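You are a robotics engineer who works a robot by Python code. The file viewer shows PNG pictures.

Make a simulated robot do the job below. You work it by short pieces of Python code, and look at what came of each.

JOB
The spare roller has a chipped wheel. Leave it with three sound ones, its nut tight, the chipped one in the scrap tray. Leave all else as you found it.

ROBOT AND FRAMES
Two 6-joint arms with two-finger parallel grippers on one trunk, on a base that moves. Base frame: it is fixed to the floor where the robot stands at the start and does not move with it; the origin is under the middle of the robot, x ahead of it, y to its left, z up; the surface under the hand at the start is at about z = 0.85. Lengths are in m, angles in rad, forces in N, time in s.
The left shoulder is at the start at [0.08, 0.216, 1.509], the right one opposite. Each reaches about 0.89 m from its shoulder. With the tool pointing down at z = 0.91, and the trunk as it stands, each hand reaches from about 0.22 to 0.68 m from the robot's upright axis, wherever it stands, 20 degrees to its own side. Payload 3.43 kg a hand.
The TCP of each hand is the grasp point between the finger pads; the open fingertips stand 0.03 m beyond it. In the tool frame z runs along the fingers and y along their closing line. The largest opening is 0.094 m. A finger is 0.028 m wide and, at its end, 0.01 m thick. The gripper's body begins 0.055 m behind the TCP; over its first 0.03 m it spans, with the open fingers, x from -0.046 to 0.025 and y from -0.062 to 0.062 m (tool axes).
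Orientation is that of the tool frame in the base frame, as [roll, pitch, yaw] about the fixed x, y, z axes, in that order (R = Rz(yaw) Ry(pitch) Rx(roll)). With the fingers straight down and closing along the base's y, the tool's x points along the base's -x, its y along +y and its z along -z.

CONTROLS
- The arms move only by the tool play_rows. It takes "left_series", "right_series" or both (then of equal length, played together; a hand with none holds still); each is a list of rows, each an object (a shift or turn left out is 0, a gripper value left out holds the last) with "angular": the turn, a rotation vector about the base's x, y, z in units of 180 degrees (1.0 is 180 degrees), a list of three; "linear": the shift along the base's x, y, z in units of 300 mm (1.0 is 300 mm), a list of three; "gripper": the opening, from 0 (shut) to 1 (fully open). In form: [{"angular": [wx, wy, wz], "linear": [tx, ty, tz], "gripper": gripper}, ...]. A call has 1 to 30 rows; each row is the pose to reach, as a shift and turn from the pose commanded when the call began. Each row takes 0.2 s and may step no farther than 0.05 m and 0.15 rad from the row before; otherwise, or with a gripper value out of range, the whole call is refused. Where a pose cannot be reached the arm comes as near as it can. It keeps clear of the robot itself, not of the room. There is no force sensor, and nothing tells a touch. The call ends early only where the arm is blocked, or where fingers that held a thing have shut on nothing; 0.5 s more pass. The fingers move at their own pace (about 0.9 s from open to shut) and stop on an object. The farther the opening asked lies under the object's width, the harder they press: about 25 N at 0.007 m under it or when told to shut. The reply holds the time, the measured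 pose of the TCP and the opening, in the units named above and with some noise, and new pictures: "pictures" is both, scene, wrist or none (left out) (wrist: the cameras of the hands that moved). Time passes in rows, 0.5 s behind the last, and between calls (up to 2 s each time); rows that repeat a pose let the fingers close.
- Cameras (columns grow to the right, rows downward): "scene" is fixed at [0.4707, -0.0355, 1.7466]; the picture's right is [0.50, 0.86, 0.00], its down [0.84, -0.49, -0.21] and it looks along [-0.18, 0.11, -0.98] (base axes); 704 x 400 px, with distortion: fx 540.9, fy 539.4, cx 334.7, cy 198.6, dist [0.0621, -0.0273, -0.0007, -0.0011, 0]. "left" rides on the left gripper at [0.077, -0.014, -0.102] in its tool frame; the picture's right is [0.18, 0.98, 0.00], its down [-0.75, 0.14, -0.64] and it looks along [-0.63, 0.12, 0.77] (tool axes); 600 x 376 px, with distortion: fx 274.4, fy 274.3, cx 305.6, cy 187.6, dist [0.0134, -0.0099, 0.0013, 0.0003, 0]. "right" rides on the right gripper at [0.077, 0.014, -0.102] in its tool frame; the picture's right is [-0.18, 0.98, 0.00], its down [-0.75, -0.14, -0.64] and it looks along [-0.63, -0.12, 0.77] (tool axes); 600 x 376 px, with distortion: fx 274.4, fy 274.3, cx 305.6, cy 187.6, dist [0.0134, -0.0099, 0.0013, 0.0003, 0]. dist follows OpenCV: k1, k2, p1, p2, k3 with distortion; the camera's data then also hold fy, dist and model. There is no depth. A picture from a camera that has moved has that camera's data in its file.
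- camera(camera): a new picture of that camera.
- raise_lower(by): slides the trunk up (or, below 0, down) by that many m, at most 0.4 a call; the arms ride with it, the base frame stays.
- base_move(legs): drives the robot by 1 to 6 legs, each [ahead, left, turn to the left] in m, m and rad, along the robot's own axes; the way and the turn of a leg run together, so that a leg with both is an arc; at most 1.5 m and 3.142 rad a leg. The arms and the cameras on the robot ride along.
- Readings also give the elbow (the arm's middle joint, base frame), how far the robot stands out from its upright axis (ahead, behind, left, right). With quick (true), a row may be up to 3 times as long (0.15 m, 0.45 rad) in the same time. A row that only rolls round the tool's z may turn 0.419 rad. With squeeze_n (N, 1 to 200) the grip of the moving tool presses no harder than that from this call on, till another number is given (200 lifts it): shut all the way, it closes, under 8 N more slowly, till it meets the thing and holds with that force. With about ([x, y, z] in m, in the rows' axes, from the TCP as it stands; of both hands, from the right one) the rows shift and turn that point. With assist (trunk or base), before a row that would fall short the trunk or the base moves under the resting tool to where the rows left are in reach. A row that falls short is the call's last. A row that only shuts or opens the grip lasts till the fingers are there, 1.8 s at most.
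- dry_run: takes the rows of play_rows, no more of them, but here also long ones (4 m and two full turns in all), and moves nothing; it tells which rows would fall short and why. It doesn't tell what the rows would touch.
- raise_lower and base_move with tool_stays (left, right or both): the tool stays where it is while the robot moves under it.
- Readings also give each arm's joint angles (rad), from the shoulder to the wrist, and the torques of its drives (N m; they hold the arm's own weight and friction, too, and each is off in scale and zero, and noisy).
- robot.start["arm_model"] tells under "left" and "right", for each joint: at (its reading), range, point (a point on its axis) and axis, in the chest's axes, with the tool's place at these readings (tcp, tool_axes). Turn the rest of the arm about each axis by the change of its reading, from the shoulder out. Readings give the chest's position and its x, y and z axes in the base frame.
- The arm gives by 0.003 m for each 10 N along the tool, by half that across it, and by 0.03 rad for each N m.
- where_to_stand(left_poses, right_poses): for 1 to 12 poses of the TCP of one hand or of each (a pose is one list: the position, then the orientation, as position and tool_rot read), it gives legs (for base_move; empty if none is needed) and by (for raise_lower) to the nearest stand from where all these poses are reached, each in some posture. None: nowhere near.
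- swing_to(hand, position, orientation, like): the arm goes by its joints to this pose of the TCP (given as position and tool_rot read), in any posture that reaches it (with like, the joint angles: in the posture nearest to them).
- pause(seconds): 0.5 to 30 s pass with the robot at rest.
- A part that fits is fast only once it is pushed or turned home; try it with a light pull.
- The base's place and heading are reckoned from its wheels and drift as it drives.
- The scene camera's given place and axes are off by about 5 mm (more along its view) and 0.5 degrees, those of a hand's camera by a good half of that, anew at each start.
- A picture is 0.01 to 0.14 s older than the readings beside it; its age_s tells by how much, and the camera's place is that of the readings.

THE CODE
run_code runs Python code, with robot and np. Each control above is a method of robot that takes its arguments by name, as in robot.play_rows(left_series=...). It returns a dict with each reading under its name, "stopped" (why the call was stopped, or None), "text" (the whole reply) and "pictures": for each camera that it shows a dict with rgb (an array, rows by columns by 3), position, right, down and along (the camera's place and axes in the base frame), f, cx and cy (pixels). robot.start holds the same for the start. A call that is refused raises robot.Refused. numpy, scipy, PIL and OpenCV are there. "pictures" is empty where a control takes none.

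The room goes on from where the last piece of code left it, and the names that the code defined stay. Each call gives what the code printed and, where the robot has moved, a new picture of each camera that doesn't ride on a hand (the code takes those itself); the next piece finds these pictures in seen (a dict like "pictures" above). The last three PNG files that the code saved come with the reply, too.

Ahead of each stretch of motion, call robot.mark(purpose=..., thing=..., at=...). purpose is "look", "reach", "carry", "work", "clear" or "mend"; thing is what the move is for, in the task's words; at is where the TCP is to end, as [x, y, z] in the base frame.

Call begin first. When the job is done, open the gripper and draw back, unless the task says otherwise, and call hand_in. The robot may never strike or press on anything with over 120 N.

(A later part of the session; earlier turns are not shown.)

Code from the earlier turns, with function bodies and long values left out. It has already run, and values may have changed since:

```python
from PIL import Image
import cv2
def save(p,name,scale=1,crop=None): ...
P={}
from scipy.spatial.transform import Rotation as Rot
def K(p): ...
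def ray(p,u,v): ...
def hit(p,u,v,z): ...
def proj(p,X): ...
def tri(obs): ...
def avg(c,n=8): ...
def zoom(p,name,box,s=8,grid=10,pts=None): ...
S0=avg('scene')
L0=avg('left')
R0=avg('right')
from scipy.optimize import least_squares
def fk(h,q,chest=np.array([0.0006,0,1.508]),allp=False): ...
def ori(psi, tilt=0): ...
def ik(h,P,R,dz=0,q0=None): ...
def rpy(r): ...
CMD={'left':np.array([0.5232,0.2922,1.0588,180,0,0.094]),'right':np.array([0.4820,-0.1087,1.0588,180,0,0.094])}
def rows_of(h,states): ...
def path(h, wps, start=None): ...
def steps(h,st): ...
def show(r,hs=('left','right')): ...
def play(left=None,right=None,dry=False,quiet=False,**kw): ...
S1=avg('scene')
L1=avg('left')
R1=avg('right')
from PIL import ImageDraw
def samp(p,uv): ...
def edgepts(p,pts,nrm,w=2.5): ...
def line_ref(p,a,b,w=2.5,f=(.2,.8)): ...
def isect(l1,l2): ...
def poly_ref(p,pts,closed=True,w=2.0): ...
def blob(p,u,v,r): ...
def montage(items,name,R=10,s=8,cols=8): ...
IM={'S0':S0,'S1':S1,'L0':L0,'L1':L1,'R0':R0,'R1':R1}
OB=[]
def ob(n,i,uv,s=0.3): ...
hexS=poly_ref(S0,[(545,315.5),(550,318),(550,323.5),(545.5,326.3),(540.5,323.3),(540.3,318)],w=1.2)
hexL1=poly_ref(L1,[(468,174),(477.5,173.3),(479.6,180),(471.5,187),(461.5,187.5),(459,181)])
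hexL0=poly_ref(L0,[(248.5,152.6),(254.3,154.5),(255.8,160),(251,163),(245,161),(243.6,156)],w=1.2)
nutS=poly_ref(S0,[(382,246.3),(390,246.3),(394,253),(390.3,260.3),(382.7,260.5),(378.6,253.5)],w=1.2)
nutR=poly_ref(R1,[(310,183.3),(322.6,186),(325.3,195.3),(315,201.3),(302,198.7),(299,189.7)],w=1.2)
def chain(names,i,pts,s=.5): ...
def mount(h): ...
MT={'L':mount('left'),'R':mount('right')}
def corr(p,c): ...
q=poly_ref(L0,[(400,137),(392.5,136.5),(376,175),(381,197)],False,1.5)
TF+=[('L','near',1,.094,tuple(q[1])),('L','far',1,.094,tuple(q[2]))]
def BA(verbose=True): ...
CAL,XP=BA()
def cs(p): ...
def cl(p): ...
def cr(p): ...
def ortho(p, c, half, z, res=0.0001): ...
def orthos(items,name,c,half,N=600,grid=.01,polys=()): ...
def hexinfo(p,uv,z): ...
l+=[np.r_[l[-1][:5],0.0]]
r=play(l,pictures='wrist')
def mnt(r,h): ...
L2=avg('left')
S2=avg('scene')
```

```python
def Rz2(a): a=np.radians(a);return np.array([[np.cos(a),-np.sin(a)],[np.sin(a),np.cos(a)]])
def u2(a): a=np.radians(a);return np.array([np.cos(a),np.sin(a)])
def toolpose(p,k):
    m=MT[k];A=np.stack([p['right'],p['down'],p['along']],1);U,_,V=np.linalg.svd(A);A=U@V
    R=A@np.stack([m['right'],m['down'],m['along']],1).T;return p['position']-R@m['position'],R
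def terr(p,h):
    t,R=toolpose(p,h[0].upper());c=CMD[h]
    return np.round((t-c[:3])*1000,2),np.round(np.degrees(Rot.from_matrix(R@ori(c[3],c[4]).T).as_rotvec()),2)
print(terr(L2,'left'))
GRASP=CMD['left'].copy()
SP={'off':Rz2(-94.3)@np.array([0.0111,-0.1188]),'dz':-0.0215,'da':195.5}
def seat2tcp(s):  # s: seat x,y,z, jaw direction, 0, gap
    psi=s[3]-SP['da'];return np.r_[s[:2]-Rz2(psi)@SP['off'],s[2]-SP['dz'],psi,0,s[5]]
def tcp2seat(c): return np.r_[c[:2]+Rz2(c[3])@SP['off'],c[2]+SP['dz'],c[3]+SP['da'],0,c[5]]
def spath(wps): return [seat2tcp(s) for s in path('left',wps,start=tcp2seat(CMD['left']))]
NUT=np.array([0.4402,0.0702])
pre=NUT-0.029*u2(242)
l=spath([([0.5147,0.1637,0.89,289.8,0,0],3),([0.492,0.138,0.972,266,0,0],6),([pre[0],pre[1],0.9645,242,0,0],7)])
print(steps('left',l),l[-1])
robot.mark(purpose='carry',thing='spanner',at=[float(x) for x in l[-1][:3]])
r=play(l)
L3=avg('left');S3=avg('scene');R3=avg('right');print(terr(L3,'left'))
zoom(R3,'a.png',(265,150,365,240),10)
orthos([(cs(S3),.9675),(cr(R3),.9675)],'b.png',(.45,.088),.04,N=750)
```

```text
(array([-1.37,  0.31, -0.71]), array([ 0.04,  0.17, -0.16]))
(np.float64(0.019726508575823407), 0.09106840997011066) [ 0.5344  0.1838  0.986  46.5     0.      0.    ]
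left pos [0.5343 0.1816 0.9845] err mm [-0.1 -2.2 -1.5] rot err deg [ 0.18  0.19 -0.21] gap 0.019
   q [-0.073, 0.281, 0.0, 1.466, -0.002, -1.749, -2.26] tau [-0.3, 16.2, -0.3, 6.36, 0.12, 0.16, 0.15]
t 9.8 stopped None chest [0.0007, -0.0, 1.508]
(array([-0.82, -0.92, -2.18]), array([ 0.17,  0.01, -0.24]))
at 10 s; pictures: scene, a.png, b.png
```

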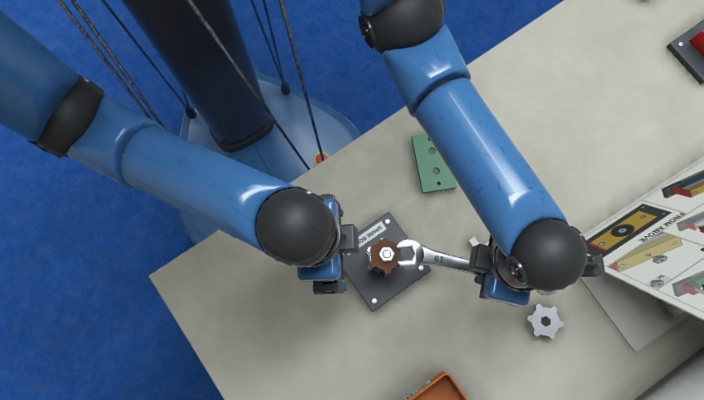

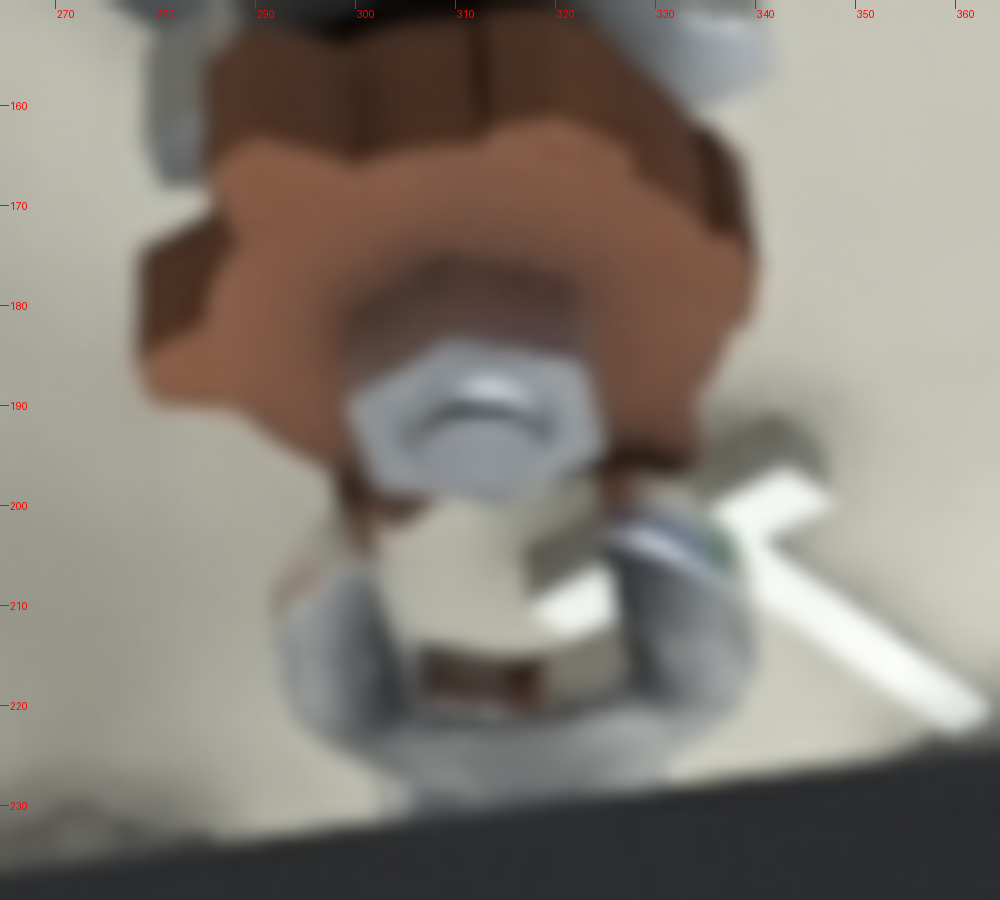

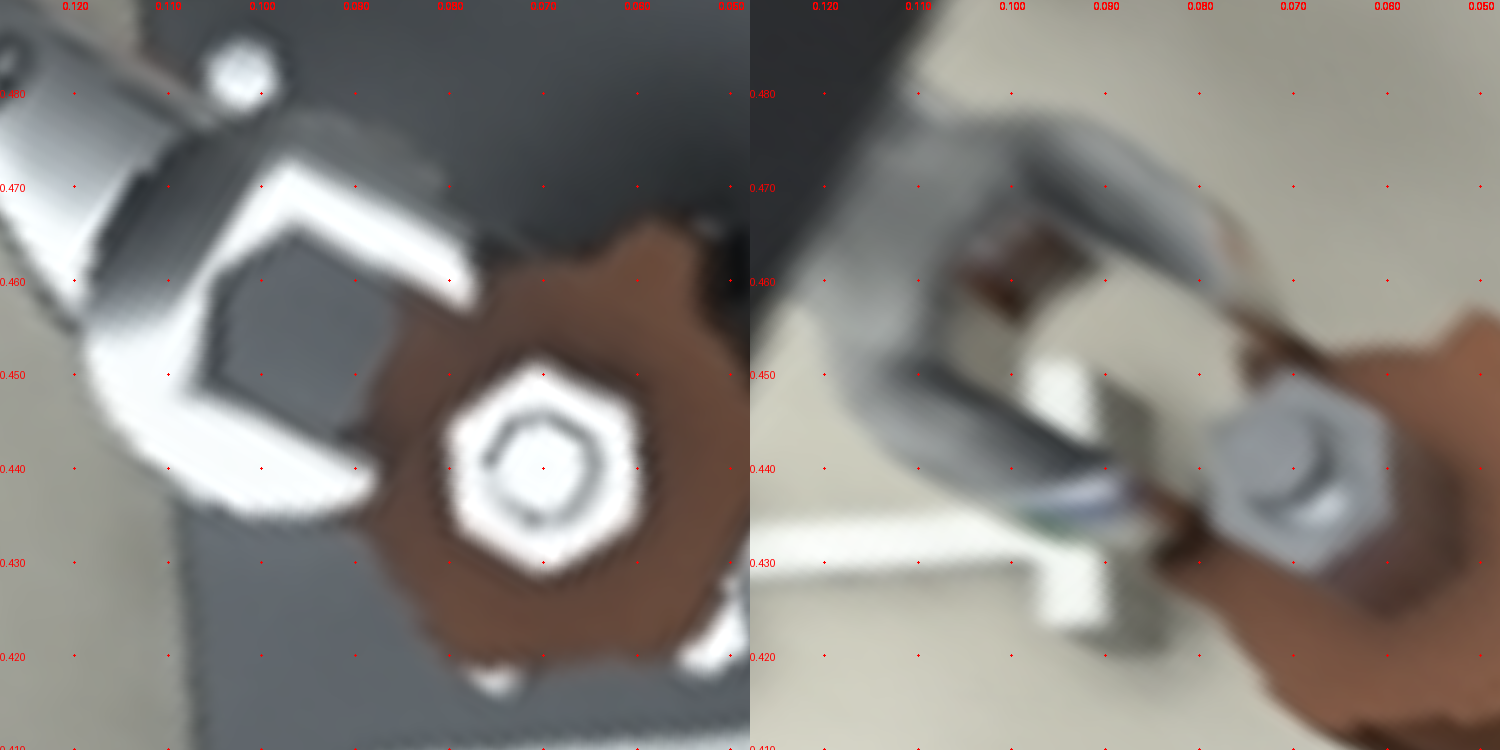

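```python
def rortho(p,c,ang,z,U,V,res):
    # u along ang (up in picture), v to the left of it (left in picture)
    uu=np.arange(U[1],U[0],-res)-res/2;vv=np.arange(V[1],V[0],-res)-res/2
    A,B=np.meshgrid(uu,vv,indexing='ij');XY=np.array(c[:2])+A[...,None]*u2(ang)+B[...,None]*u2(ang+90)
    D=np.dstack([XY,np.full_like(A,z)])-p['position']
    x=D@p['right']/(D@p['along']);y=D@p['down']/(D@p['along']);k1,k2,p1,p2,_=p['dist'];r2=x*x+y*y;k=1+k1*r2+k2*r2*r2
    u=p['f']*(x*k+2*p1*x*y+p2*(r2+2*x*x))+p['cx'];v=p['fy']*(y*k+p1*(r2+2*y*y)+2*p2*x*y)+p['cy']
    return np.clip(samp(p,np.dstack([u,v])),0,255).astype(np.uint8)
def rorthos(items,name,c,ang,U,V,res=.00008,vl=(),ul=(),polys=()):
    ims=[]
    for p,z in items:
        im=Image.fromarray(rortho(p,c,ang,z,U,V,res));d=ImageDraw.Draw(im)
        for v in vl:
            X=(V[1]-v)/res-.5
            for y in range(0,im.height,14): d.line([X,y,X,y+3],fill=(0,255,0))
        for u in ul:
            Y=(U[1]-u)/res-.5
            for x in range(0,im.width,14): d.line([x,Y,x+3,Y],fill=(0,255,0))
        for pl in polys:
            q=np.array(pl)[:,:2]-np.array(c[:2]);d.line([((V[1]-x@u2(ang+90))/res-.5,(U[1]-x@u2(ang))/res-.5) for x in q],fill=(0,255,0))
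        for v in np.arange(np.ceil(V[0]/.005),V[1]/.005)*.005: X=(V[1]-v)/res;d.line([X,0,X,6],fill=(255,0,0));d.text((X-4,7),'%d'%round(v*1000),fill=(255,0,0))
        for u in np.arange(np.ceil(U[0]/.005),U[1]/.005)*.005: Y=(U[1]-u)/res;d.line([0,Y,6,Y],fill=(255,0,0));d.text((8,Y-5),'%d'%round(u*1000),fill=(255,0,0))
        ims.append(np.array(im))
    Image.fromarray(np.hstack(ims)).save(name)
def samepose(p,ref):
    q=dict(p)
    for k in ['position','right','down','along']: q[k]=ref[k]
    return q
R3=avg('right',30)
RV=R3
print(hexinfo(cr(RV),nutR,.9662),terr(RV,'right'))
rorthos([(cs(S3),.9662),(cr(R3),.9662)],'a.png',NUT,62,(-.016,.056),(-.028,.028),vl=(-.0095,0,.0095),ul=(0,))
```

```text
(array([0.4408, 0.0707, 0.9662]), np.float64(2.92), np.float64(19.21)) (array([ 1.4 ,  1.5 , -0.24]), array([ 0.09, -0.03,  0.13]))
at 10 s; pictures: a.png
```

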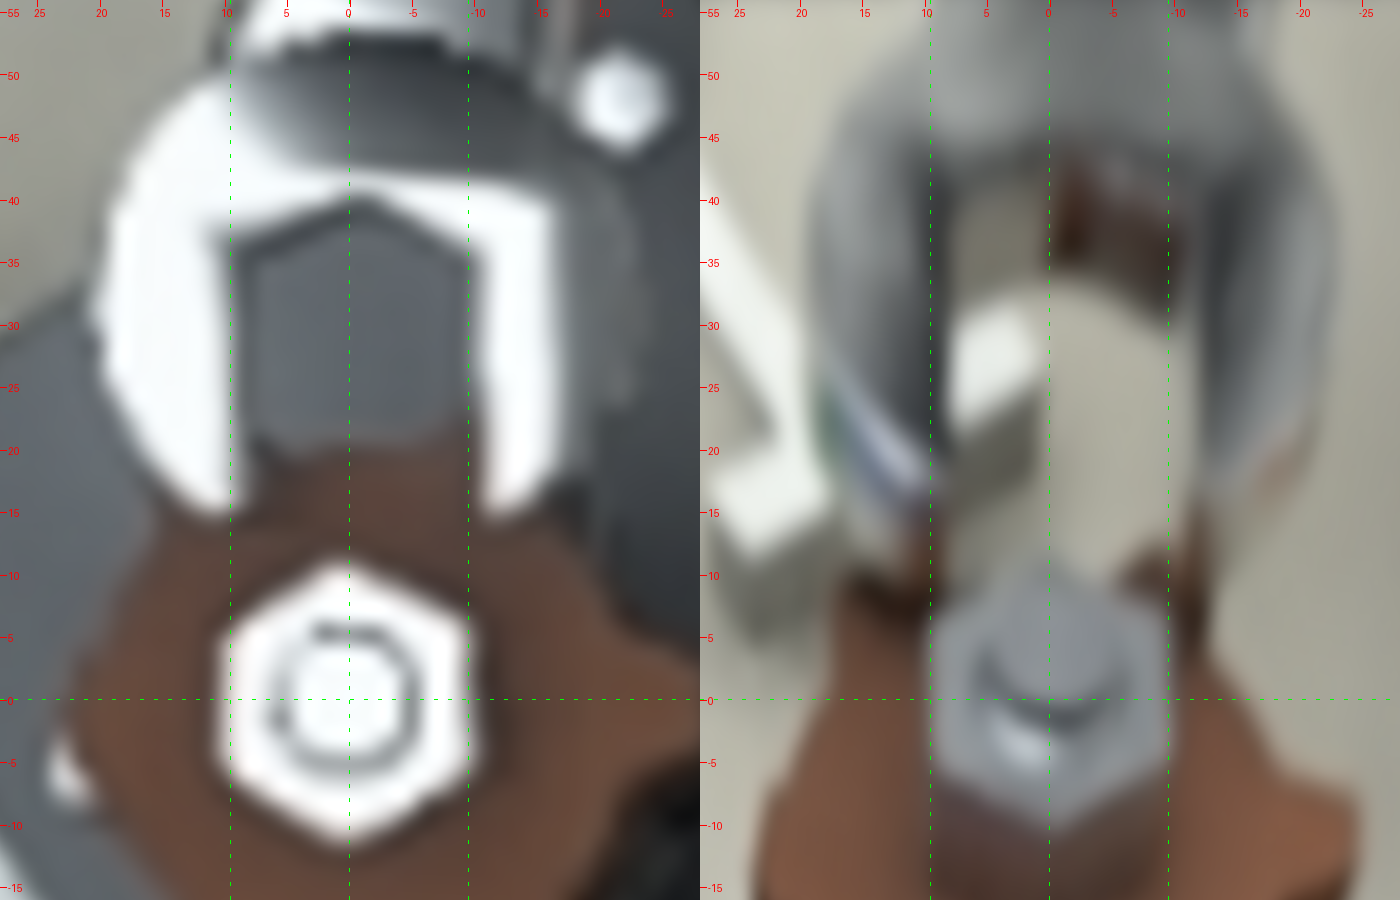

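```python
s0=tcp2seat(CMD['left'])
a=s0[:2]+0.0014*u2(152)+0.005*u2(242);b=s0[:2]+0.0014*u2(152)+0.0288*u2(242)
l=spath([([a[0],a[1],s0[2]-.0022,242,0,0],2),([b[0],b[1],s0[2]-.0022,242,0,0],6)])
robot.mark(purpose='work',thing='nut',at=[float(x) for x in l[-1][:3]])
r=play(l);show(r,['right'])
L4=avg('left');S4=avg('scene');R4=samepose(avg('right'),RV);print(terr(L4,'left'))
rorthos([(cs(S4),.9662),(cr(R4),.9662)],'a.png',NUT,62,(-.03,.036),(-.028,.028),vl=(-.0095,0,.0095),ul=(0,))
```

```text
left pos [0.5238 0.1652 0.9847] err mm [4.2 6.1 0.9] rot err deg [ 0.73 -0.57 -0.38] gap 0.019
   q [-0.124, 0.248, 0.0, 1.513, -0.017, -1.752, -2.215] tau [-8.92, 11.39, -0.21, 5.42, 3.83, -1.37, 0.42]
t 11.7 stopped None chest [0.0026, 0.0027, 1.5077]
right pos [0.3983 0.0042 1.0188] err mm [ 1.3  2.2 -1.2] rot err deg [-0.01  0.04  0.15] gap 0.0941
   q [-0.557, 0.012, 0.0, 1.911, 0.089, -1.772, -0.504] tau [-0.17, 7.0, 2.31, 4.73, 0.17, 0.28, -0.08]
t 11.7 stopped None chest [0.0026, 0.0027, 1.5077]
(array([ 4.42,  6.97, -0.21]), array([ 0.72, -0.53, -0.41]))
at 12 s; pictures: scene, a.png
```

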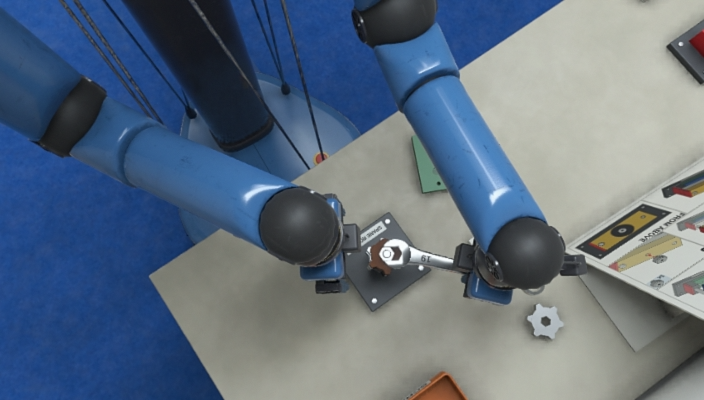

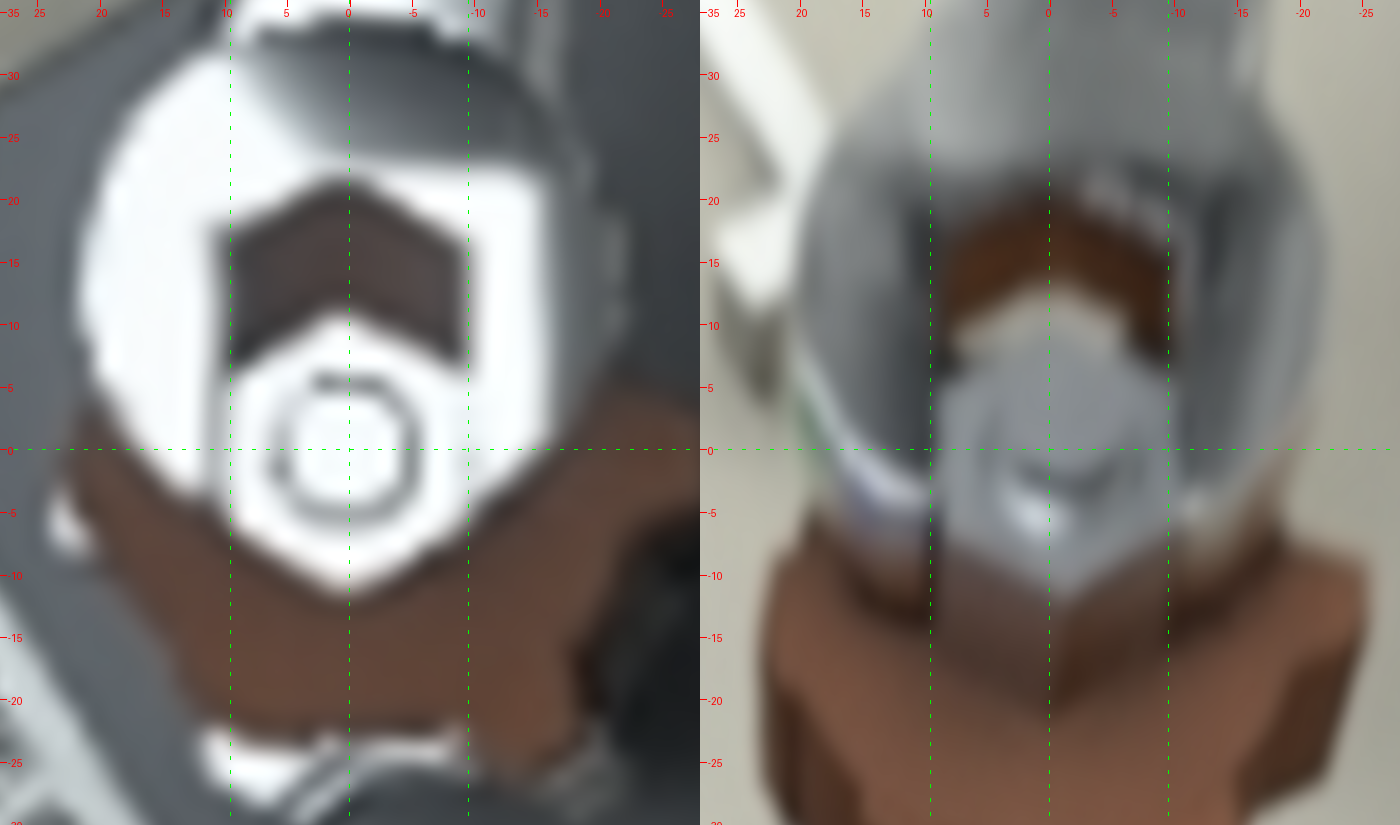

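```python
def wrench(h,r,tau0):
    q=r[h+'_joint angles'];Pp,R,pts,axs=fk(h,q,np.array(r['chest position']),True);idx=[0,1,3,4,5,6]
    J=np.array([np.r_[np.cross(axs[i],Pp-pts[i]),axs[i]] for i in idx])
    return -np.linalg.solve(J,(np.array(r[h+'_joint torques'])-np.array(tau0))[idx]),Pp
w,Pp=wrench('left',r,[-0.3,15.6,-0.3,6.3,0.12,0.16,0.15]);print(w,'M about nut',w[3:]+np.cross(Pp-np.r_[NUT,.962],w[:3]))
def hexfit(p,c,z,ang,af,w=1.6,skip=(),fr=.3):
    x=np.array([c[0],c[1],ang,af],float)
    for it in range(4):
        E=[];kk=[];W=[]
        for k in range(6):
            if k in skip: continue
            n=u2(x[2]+30+60*k);t=u2(x[2]+120+60*k)
            XY=x[:2]+n*x[3]/2+np.linspace(-fr,fr,9)[:,None]*t*x[3]/3**.5
            uv=proj(p,np.c_[XY,np.full(9,z)]);d=uv[-1]-uv[0];d/=np.linalg.norm(d)
            e,m=edgepts(p,uv,np.tile([-d[1],d[0]],(9,1)),w)
            E+=[hit(p,*q,z)[:2] for q in e];kk+=[k]*9;W+=list(m)
        E=np.array(E);kk=np.array(kk);W=np.minimum(np.array(W)/np.median(W),1)
        s=least_squares(lambda x:(((E-x[:2])*u2(x[2]+30+60*kk).T).sum(1)-x[3]/2)*1000*W,x,x_scale=[.001,.001,1,.001],loss='soft_l1',f_scale=.15);x=s.x
    return x,round(float(np.sqrt(np.mean(s.fun**2))),3)
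print(hexfit(cs(S0),NUT,.9662,2,.0195),hexfit(cs(S3),NUT,.9662,2,.0195))
print(hexfit(cr(samepose(R1,RV)),NUT,.9662,2,.019),hexfit(cr(R3),NUT,.9662,2,.019))
def jawfit(p,c,ang,z,u0,u1,vs):
    out=[]
    for v in vs:
        XY=np.array(c)+np.linspace(u0,u1,15)[:,None]*u2(ang)+v*u2(ang+90)
        uv=proj(p,np.c_[XY,np.full(15,z)]);d=uv[-1]-uv[0];d/=np.linalg.norm(d)
        e,m=edgepts(p,uv,np.tile([-d[1],d[0]],(15,1)),1.5)
        E=np.array([hit(p,*q,z)[:2] for q in e])-c;k=np.polyfit(E@u2(ang),E@u2(ang+90),1)
        out.append((round(ang+np.degrees(k[0]),1),round(float(np.mean(E@u2(ang+90)))*1000,2)))
    return out
print(jawfit(cs(S3),NUT,62,.968,.018,.034,[.009,-.0105]),jawfit(cr(R3),NUT,62,.968,.017,.034,[.008,-.0115]))
print(jawfit(cl(L0),np.array([.5135,.1637]),109.2,.867,-.009,.005,[.01,-.01]),jawfit(cl(L1),np.array([.5135,.1637]),109.2,.867,-.009,.005,[.01,-.01]))
print('handle',jawfit(cs(S0),np.array([.5116,.167]),94.2,.864,.035,.125,[.0095,-.0095]))
rorthos([(cs(S3),.964),(cs(S4),.964)],'a.png',NUT,47,(-.03,.11),(-.04,.04),res=.00015,vl=(-.0095,0,.0095),ul=(0,))
```

```text
[12.5772 18.6024 -1.2275 -0.1962  0.5997 -0.2627] M about nut [-0.7339  0.9872  0.0999]
(array([0.4398, 0.0702, 3.8206, 0.0197]), 0.145) (array([0.4398, 0.0702, 4.2586, 0.0196]), 0.122)
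(array([0.4408, 0.0709, 4.3702, 0.0193]), 0.101) (array([0.4405, 0.0708, 4.1769, 0.0193]), 0.149)
[(np.float64(65.0), 9.44), (np.float64(63.7), -10.89)] [(np.float64(60.4), 8.12), (np.float64(60.8), -11.5)]
[(np.float64(114.4), 10.07), (np.float64(108.6), -10.22)] [(np.float64(114.3), 9.65), (np.float64(110.3), -10.21)]
handle [(np.float64(92.5), 8.77), (np.float64(93.9), -9.19)]
at 12 s; pictures: a.png
```

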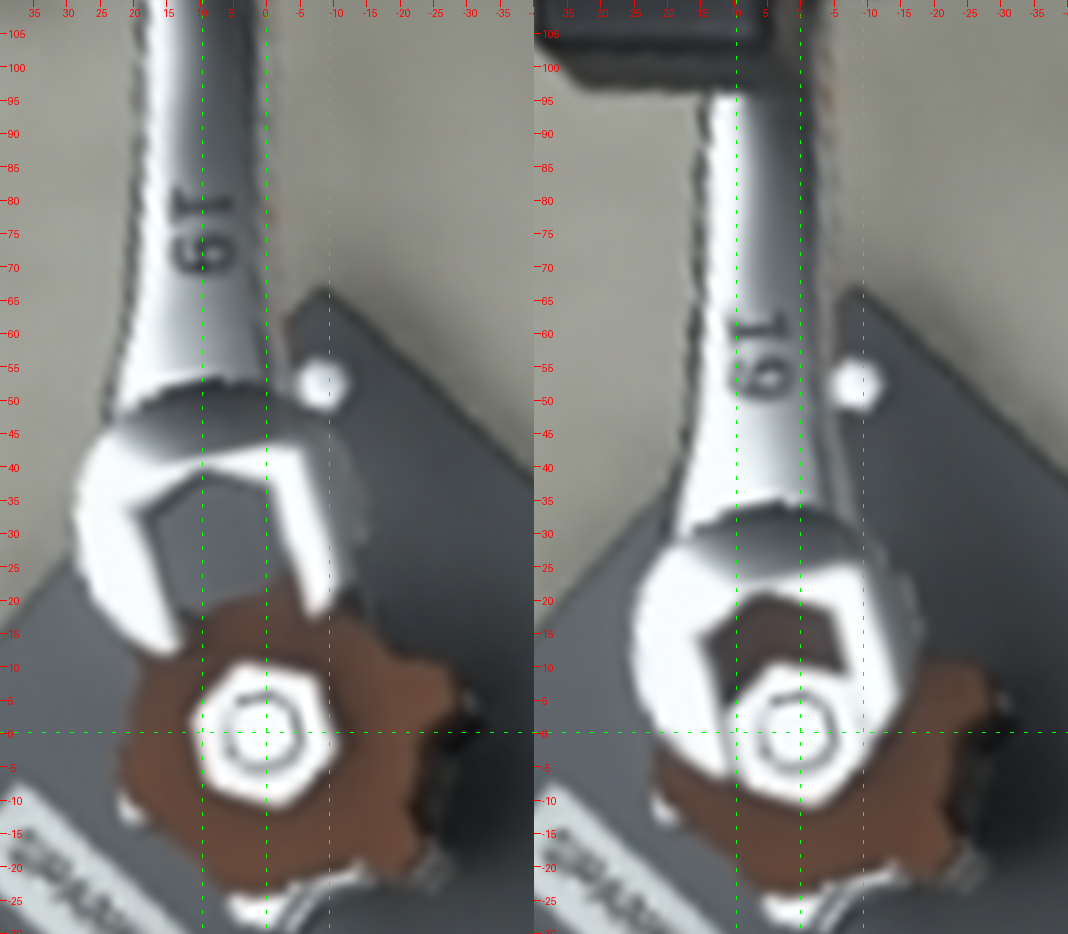

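```python
s0=tcp2seat(CMD['left']);SEAT=s0.copy();print(SEAT)
a=s0[:2]-0.0095*u2(244.3);b=s0[:2]-0.004*u2(244.3)
l=spath([([a[0],a[1],s0[2],244.3,0,0],3),([b[0],b[1],s0[2],244.3,0,0],4)])
robot.mark(purpose='mend',thing='spanner on the nut',at=[float(x) for x in l[-1][:3]])
r=play(l);TAU0=[-0.3,15.6,-0.3,6.3,0.12,0.16,0.15];print(wrench('left',r,TAU0),r['robot x, y, heading'])
L4=avg('left');S4=avg('scene');R4=avg('right',16);print(terr(L4,'left'))
rorthos([(cs(S4),.9662),(cr(R4),.9662)],'a.png',NUT,64,(-.03,.036),(-.028,.028),vl=(-.0095,0,.0095),ul=(0,))
```

```text
[  0.4391   0.071    0.9623 242.       0.       0.    ]
left pos [0.5171 0.166  0.9836] err mm [-0.6  0.2 -0.2] rot err deg [ 0.11 -0.14 -0.04] gap 0.019
   q [-0.113, 0.236, 0.0, 1.525, -0.002, -1.759, -2.176] tau [-0.25, 14.94, -0.29, 7.11, 0.08, 0.24, 0.13]
t 13.5 stopped None chest [0.0008, -0.0005, 1.5082]
(array([ 4.9038, -0.717 , -1.921 ,  0.1125,  1.0888,  0.0224]), array([0.5178, 0.1659, 0.9835])) [0.0014, 0.0022, 0.001]
(array([ 0.33,  0.03, -1.62]), array([ 0.15, -0.21, -0.01]))
at 14 s; pictures: scene, a.png
```

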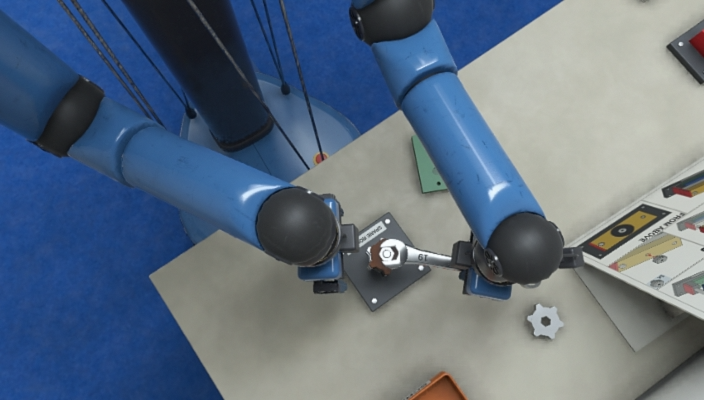

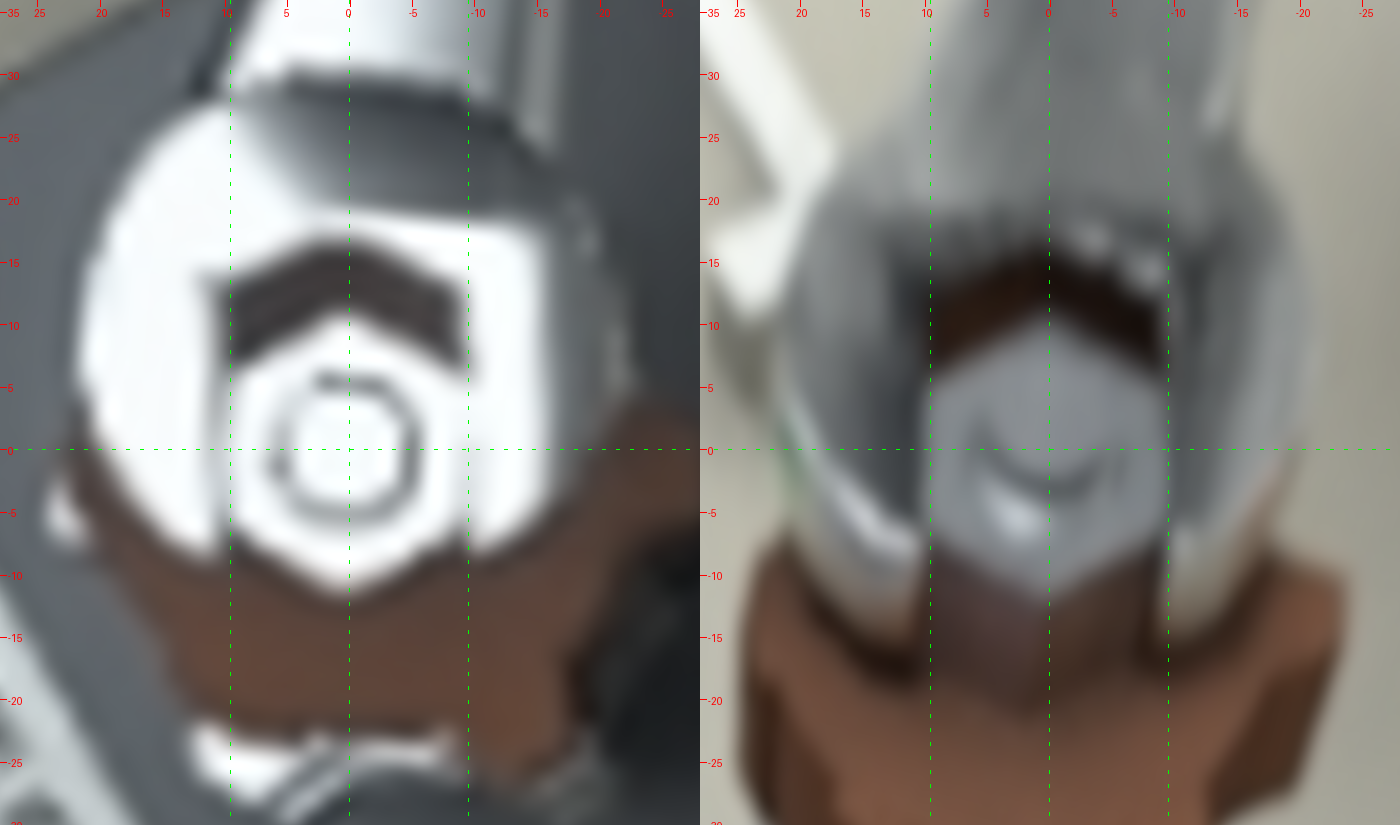

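```python
NUT=np.array([0.4402,0.0704])
def about(c,deg): 
    s=c.copy();s[:2]=NUT+Rz2(deg)@(c[:2]-NUT);s[3]+=deg;return s
c=CMD['left'].copy();c[:2]+=0.0058*u2(244.3)
l=path('left',[(c,3)]);ON=c.copy()
l+=[about(ON,a) for a in (1,3,5.5,8,10,11)]
robot.mark(purpose='work',thing='nut',at=[float(x) for x in about(ON,60)[:3]])
r=play(l);print(wrench('left',r,TAU0),r['robot x, y, heading'])
L5=avg('left',2);S5=avg('scene',4);R5=avg('right',8)
rorthos([(cs(S5),.9662),(cr(R5),.9662)],'a.png',NUT,64,(-.03,.036),(-.028,.028),vl=(-.0095,0,.0095),ul=(0,))
Image.fromarray(np.hstack([L3['rgb'][:260,200:420],L5['rgb'][:260,200:420]])).resize((1320,780),Image.BICUBIC).save('b.png')
```

```text
left pos [0.4999 0.1726 0.9839] err mm [ 3.3 -0.7  0.1] rot err deg [ 0.01 -0.31 -0.96] gap 0.0193
   q [-0.103, 0.178, 0.0, 1.606, 0.002, -1.778, -2.011] tau [0.52, 9.77, -0.58, 5.44, -0.22, -1.18, 0.64]
t 15.7 stopped None chest [0.0023, 0.0012, 1.5088]
(array([14.0761, -2.2501, -0.121 ,  0.0828,  1.5765, -0.493 ]), array([0.4998, 0.1732, 0.985 ])) [0.0015, 0.0022, 0.001]
at 16 s; pictures: scene, a.png, b.png
```

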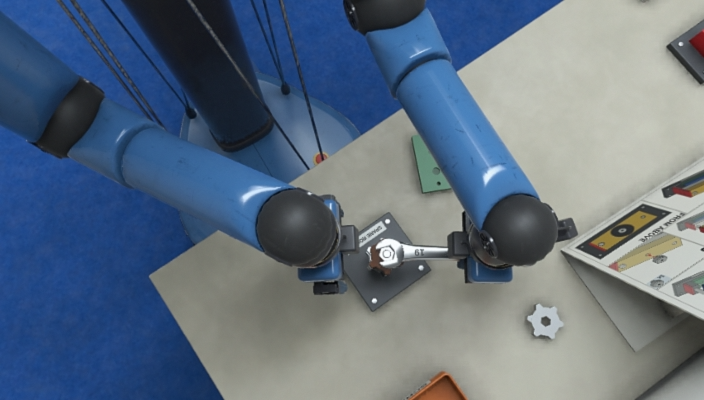

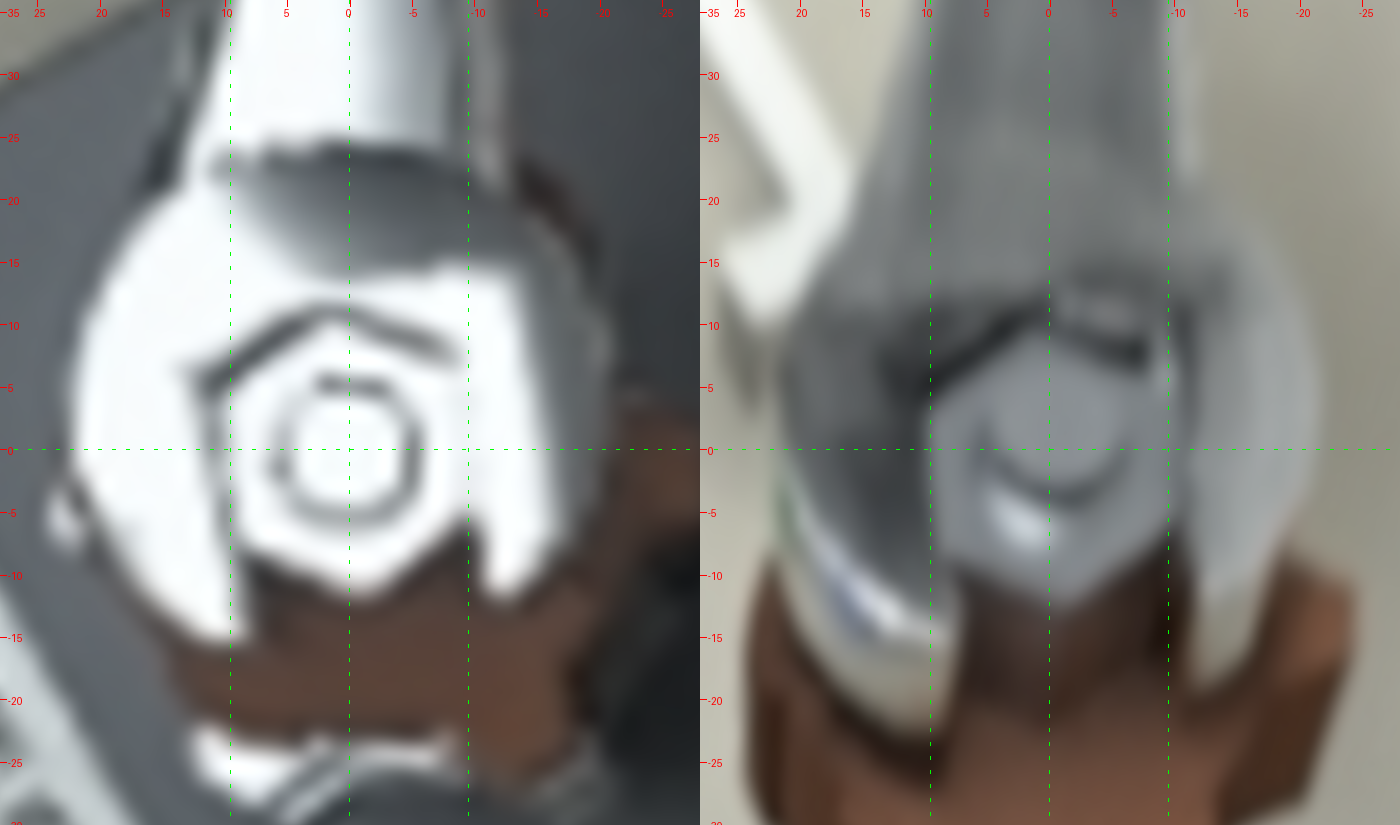

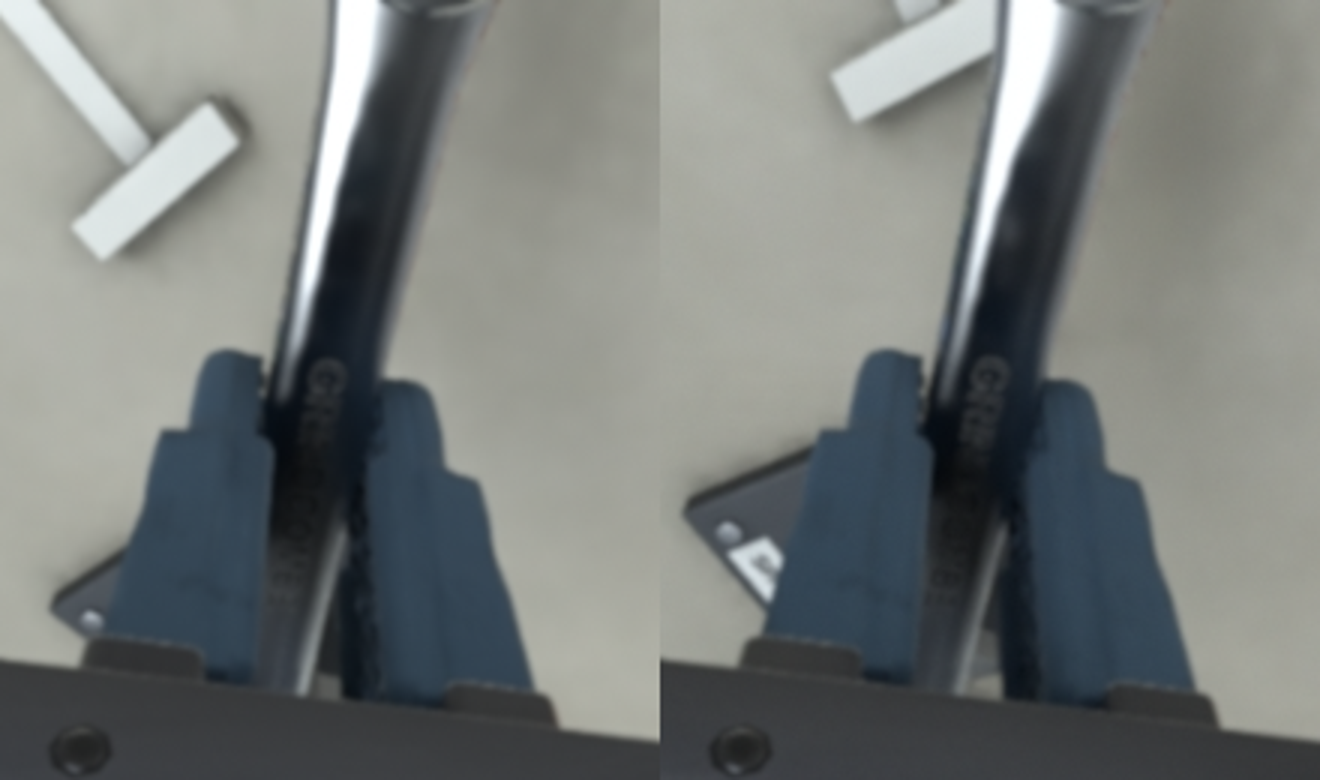

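```python
l=[about(ON,a) for a in (13,17,22,27,32,37,42,46,49,50)]
r=play(l);print(wrench('left',r,TAU0),r['robot x, y, heading'])
L5=avg('left',2);S5=avg('scene',4);R5=avg('right',8)
rorthos([(cs(S5),.9662),(cr(R5),.9662)],'a.png',NUT,114,(-.03,.036),(-.028,.028),vl=(-.0095,0,.0095),ul=(0,))
```

```text
left pos [0.4173 0.186  0.9845] err mm [-2.   0.1  0.7] rot err deg [-0.24 -0.3  -0.14] gap 0.0189
   q [-0.084, -0.042, 0.0, 1.866, 0.003, -1.82, -1.337] tau [0.13, 10.39, -0.19, 6.45, -0.16, 0.26, 0.25]
t 17.9 stopped None chest [0.0013, 0.0002, 1.5097]
(array([14.4969, -2.1958,  1.8645,  0.1976,  3.0949, -0.1086]), array([0.4191, 0.1868, 0.9851])) [0.0014, 0.0022, 0.001]
at 18 s; pictures: scene, a.png
```

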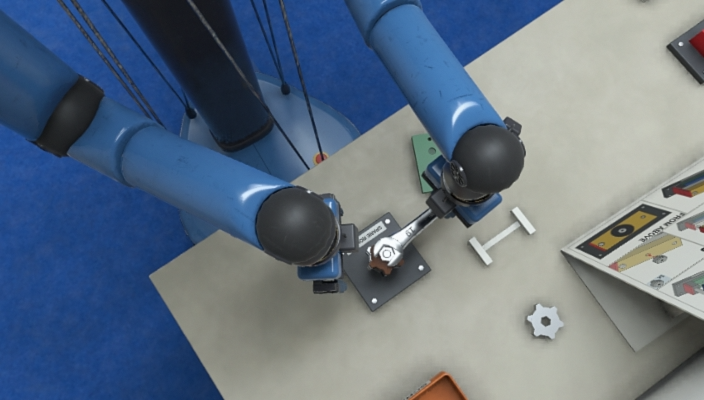

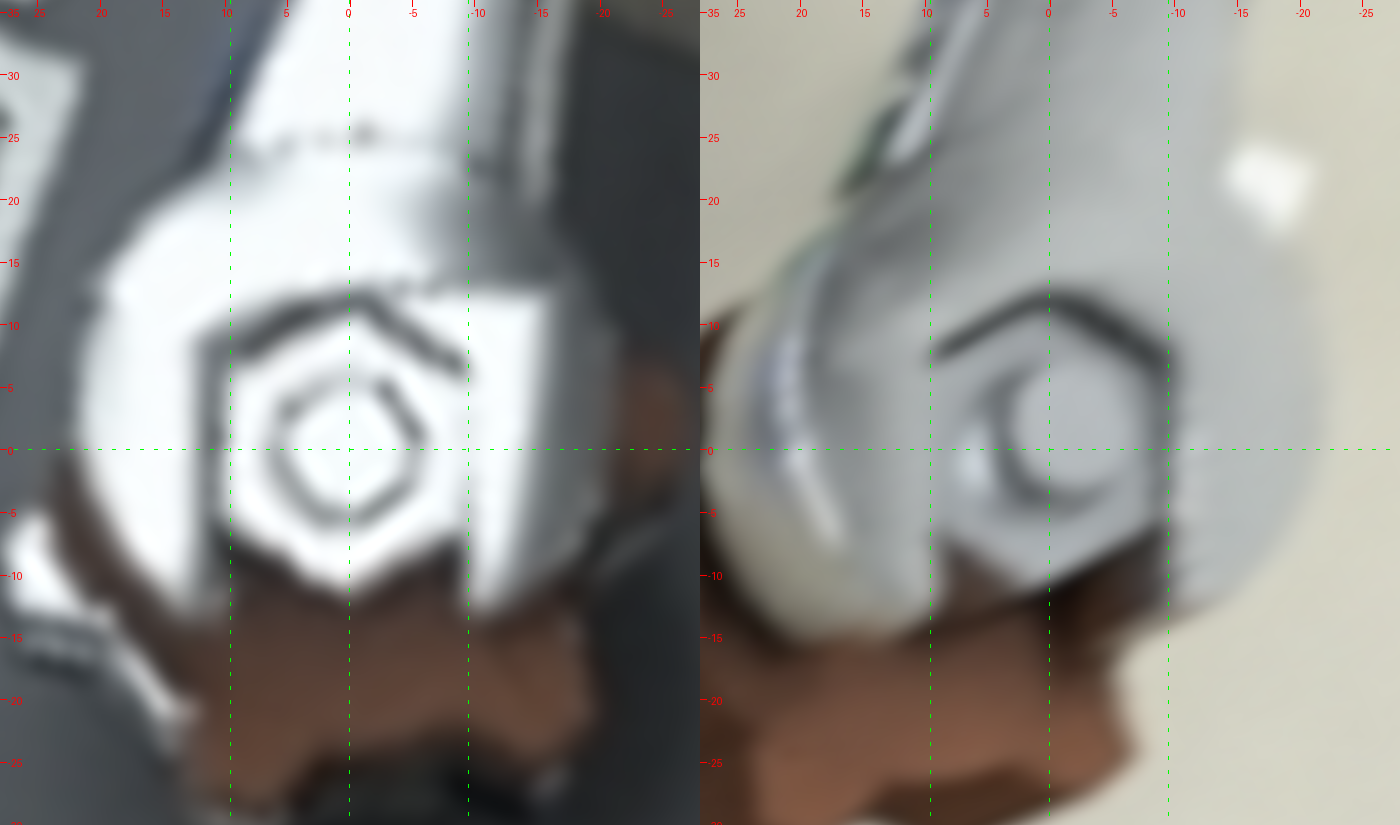

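```python
c=CMD['left'].copy();a=c.copy();a[:2]+=0.03*u2(114.3)
b=np.array([0.455,0.262,0.975,96.5,0,0]);g=GRASP.copy();g[:2]-=0.0006*u2(94.3);g[2]+=0.0005;g[3]-=0.3
h=g.copy();h[2]+=0.02
l=path('left',[(a,5),(b,4),(h,5),(g,4)]);print(steps('left',l))
robot.mark(purpose='carry',thing='spanner',at=[float(x) for x in g[:3]])
r=play(l)
L6=avg('left',2);S6=avg('scene',8);R6=avg('right',24)
print(hexfit(cs(S6),NUT,.9664,51,.0195),hexfit(cr(R6),NUT,.9664,51,.019),terr(R6,'right'));show(r,['right'])
save(L6,'a.png',2);zoom(R6,'b.png',(265,150,365,240),8)
```

```text
(np.float64(0.021818734154636997), 0.013214030196567925)
left pos [0.5034 0.282  0.8861] err mm [-0.2  0.1  0.1] rot err deg [-0.11 -0.04  0.14] gap 0.0189
   q [0.155, 0.223, 0.0, 1.234, 0.0, -1.457, -1.653] tau [-0.43, 13.84, -0.19, 6.86, 0.08, 0.18, 0.19]
t 21.7 stopped None chest [0.0017, -0.0001, 1.5097]
(array([ 0.4399,  0.0702, 53.9748,  0.0196]), 0.149) (array([ 0.4391,  0.0699, 53.1886,  0.0194]), 0.092) (array([-0.68,  0.4 , -0.08]), array([ 0.05, -0.03,  0.19]))
right pos [0.3967 0.0019 1.0185] err mm [-0.3 -0.1 -1.5] rot err deg [0.04 0.02 0.21] gap 0.0941
   q [-0.557, 0.012, 0.0, 1.911, 0.089, -1.772, -0.504] tau [-0.12, 7.13, 2.41, 4.56, 0.15, 0.25, -0.1]
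t 21.7 stopped None chest [0.0017, -0.0001, 1.5097]
at 22 s; pictures: scene, a.png, b.png
```

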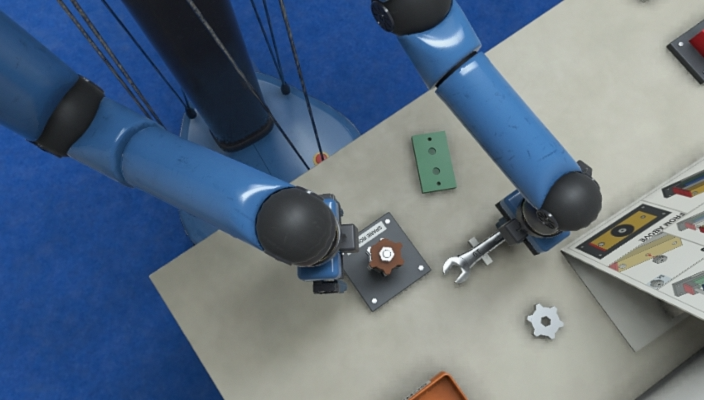

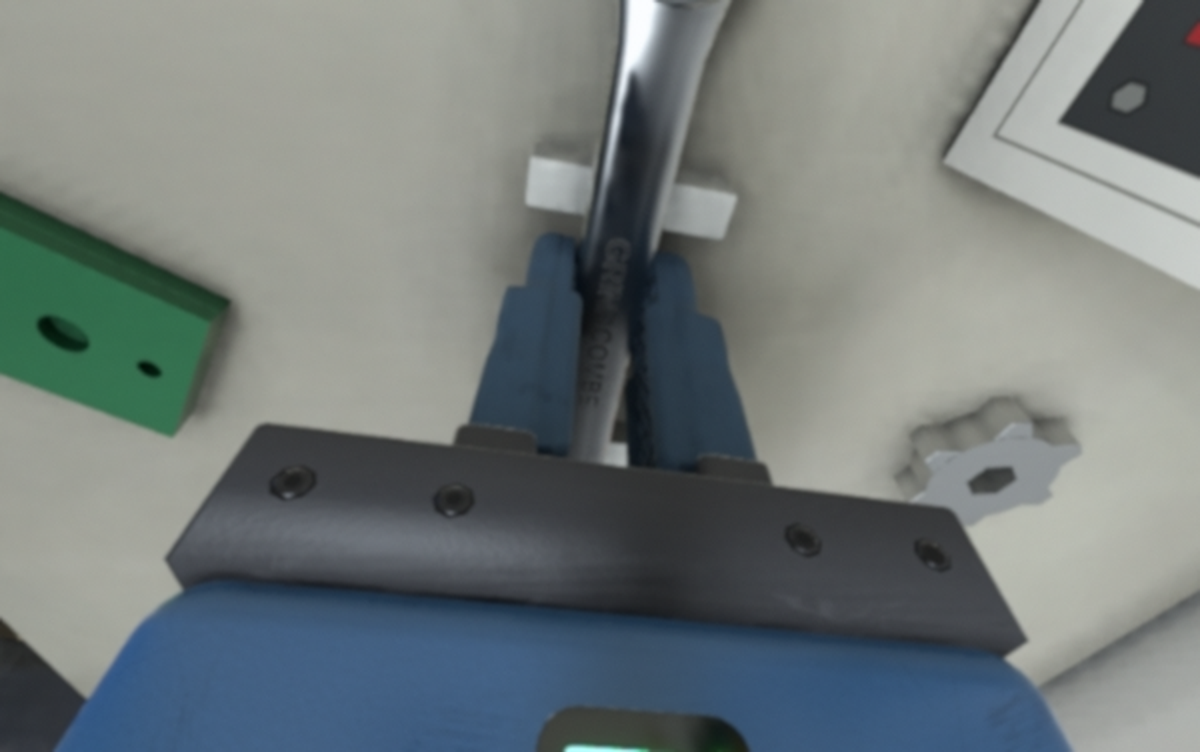

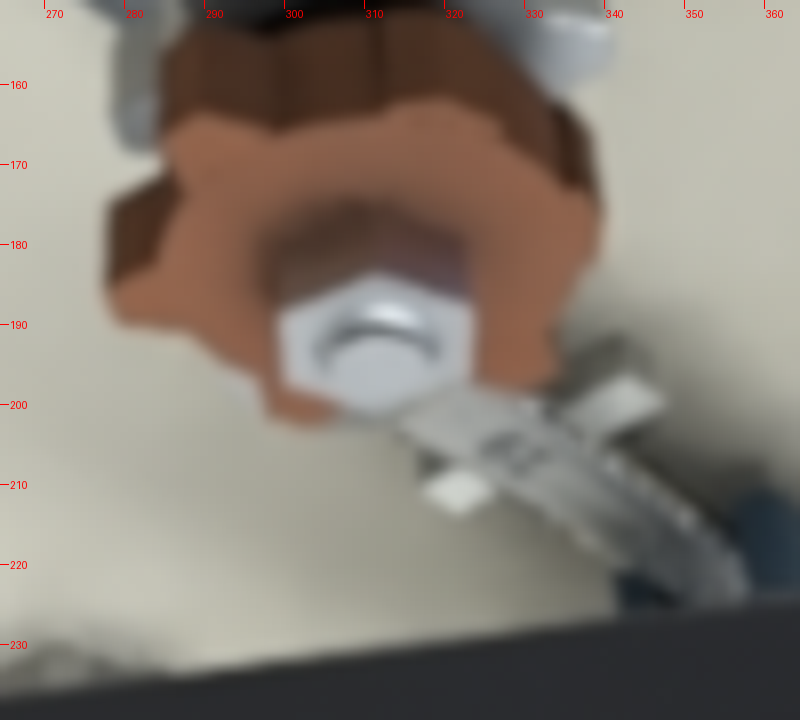

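```python
c=CMD['left'].copy();c[5]=0.034
robot.mark(purpose='clear',thing='spanner',at=[0.503,0.29,0.99])
l=[c]+path('left',[([None,None,0.915,None,0,0.04],3),([0.503,0.29,0.99,94,0,0.06],4)],start=c)
r=play(l,quiet=True)
def trap(a,b,n,ramp=2):
    w=np.minimum(np.minimum(np.arange(1,n+1),np.arange(n,0,-1))/(ramp+1),1);s=np.cumsum(w)/w.sum()
    return [np.array(a,float)+(np.array(b,float)-np.array(a,float))*x for x in s]
tg=np.array([0.4402,0.0702,1.012,53.5,0,0.04])
rr=trap(CMD['right'],tg,25);print(steps('right',rr))
d=play(right=rr,dry=True)
if 'every row is in reach' in d['text']:
    robot.mark(purpose='reach',thing='nut',at=[0.440,0.070,0.988])
    r=play(right=rr)
R7=avg('right',8);L7=avg('left',8)
def cam_at(p,h,state=None):
    # camera placed by the commanded pose
    c=CMD[h] if state is None else state;k=h[0].upper();m=corr(MT[k],CAL[k]);R=ori(c[3],c[4]);q=dict(p)
    q['position']=c[:3]+R@m['position']
    for a in ('right','down','along'): q[a]=R@m[a]
    return q
C7=cam_at(R7,'right');CL7=cam_at(L7,'left')
print(terr(R7,'right'),hexfit(cr(R7),NUT,.9664,53.5,.019,w=2.5),hexfit(C7,NUT,.9664,53.5,.019,w=2.5))
save(R7,'a.png',2);save(L7,'b.png',2)
```

```text
(np.float64(0.0035272313588140597), 0.14324191402749734)
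right hand would fall short: row 23, 24, 25 (row 23: joint 6 at its end (1 is at the shoulder); short by 0.001 m and 0.559 rad; another posture of the arm reaches the last pose; with assist the robot looks for a place from which the rows are in reach)
(array([-0.78,  0.31, -0.08]), array([ 0.06, -0.03,  0.19])) (array([ 0.4392,  0.0699, 53.0941,  0.0194]), 0.113) (array([ 0.4401,  0.0694, 52.931 ,  0.0194]), 0.112)
at 24 s; pictures: scene, a.png, b.png
```

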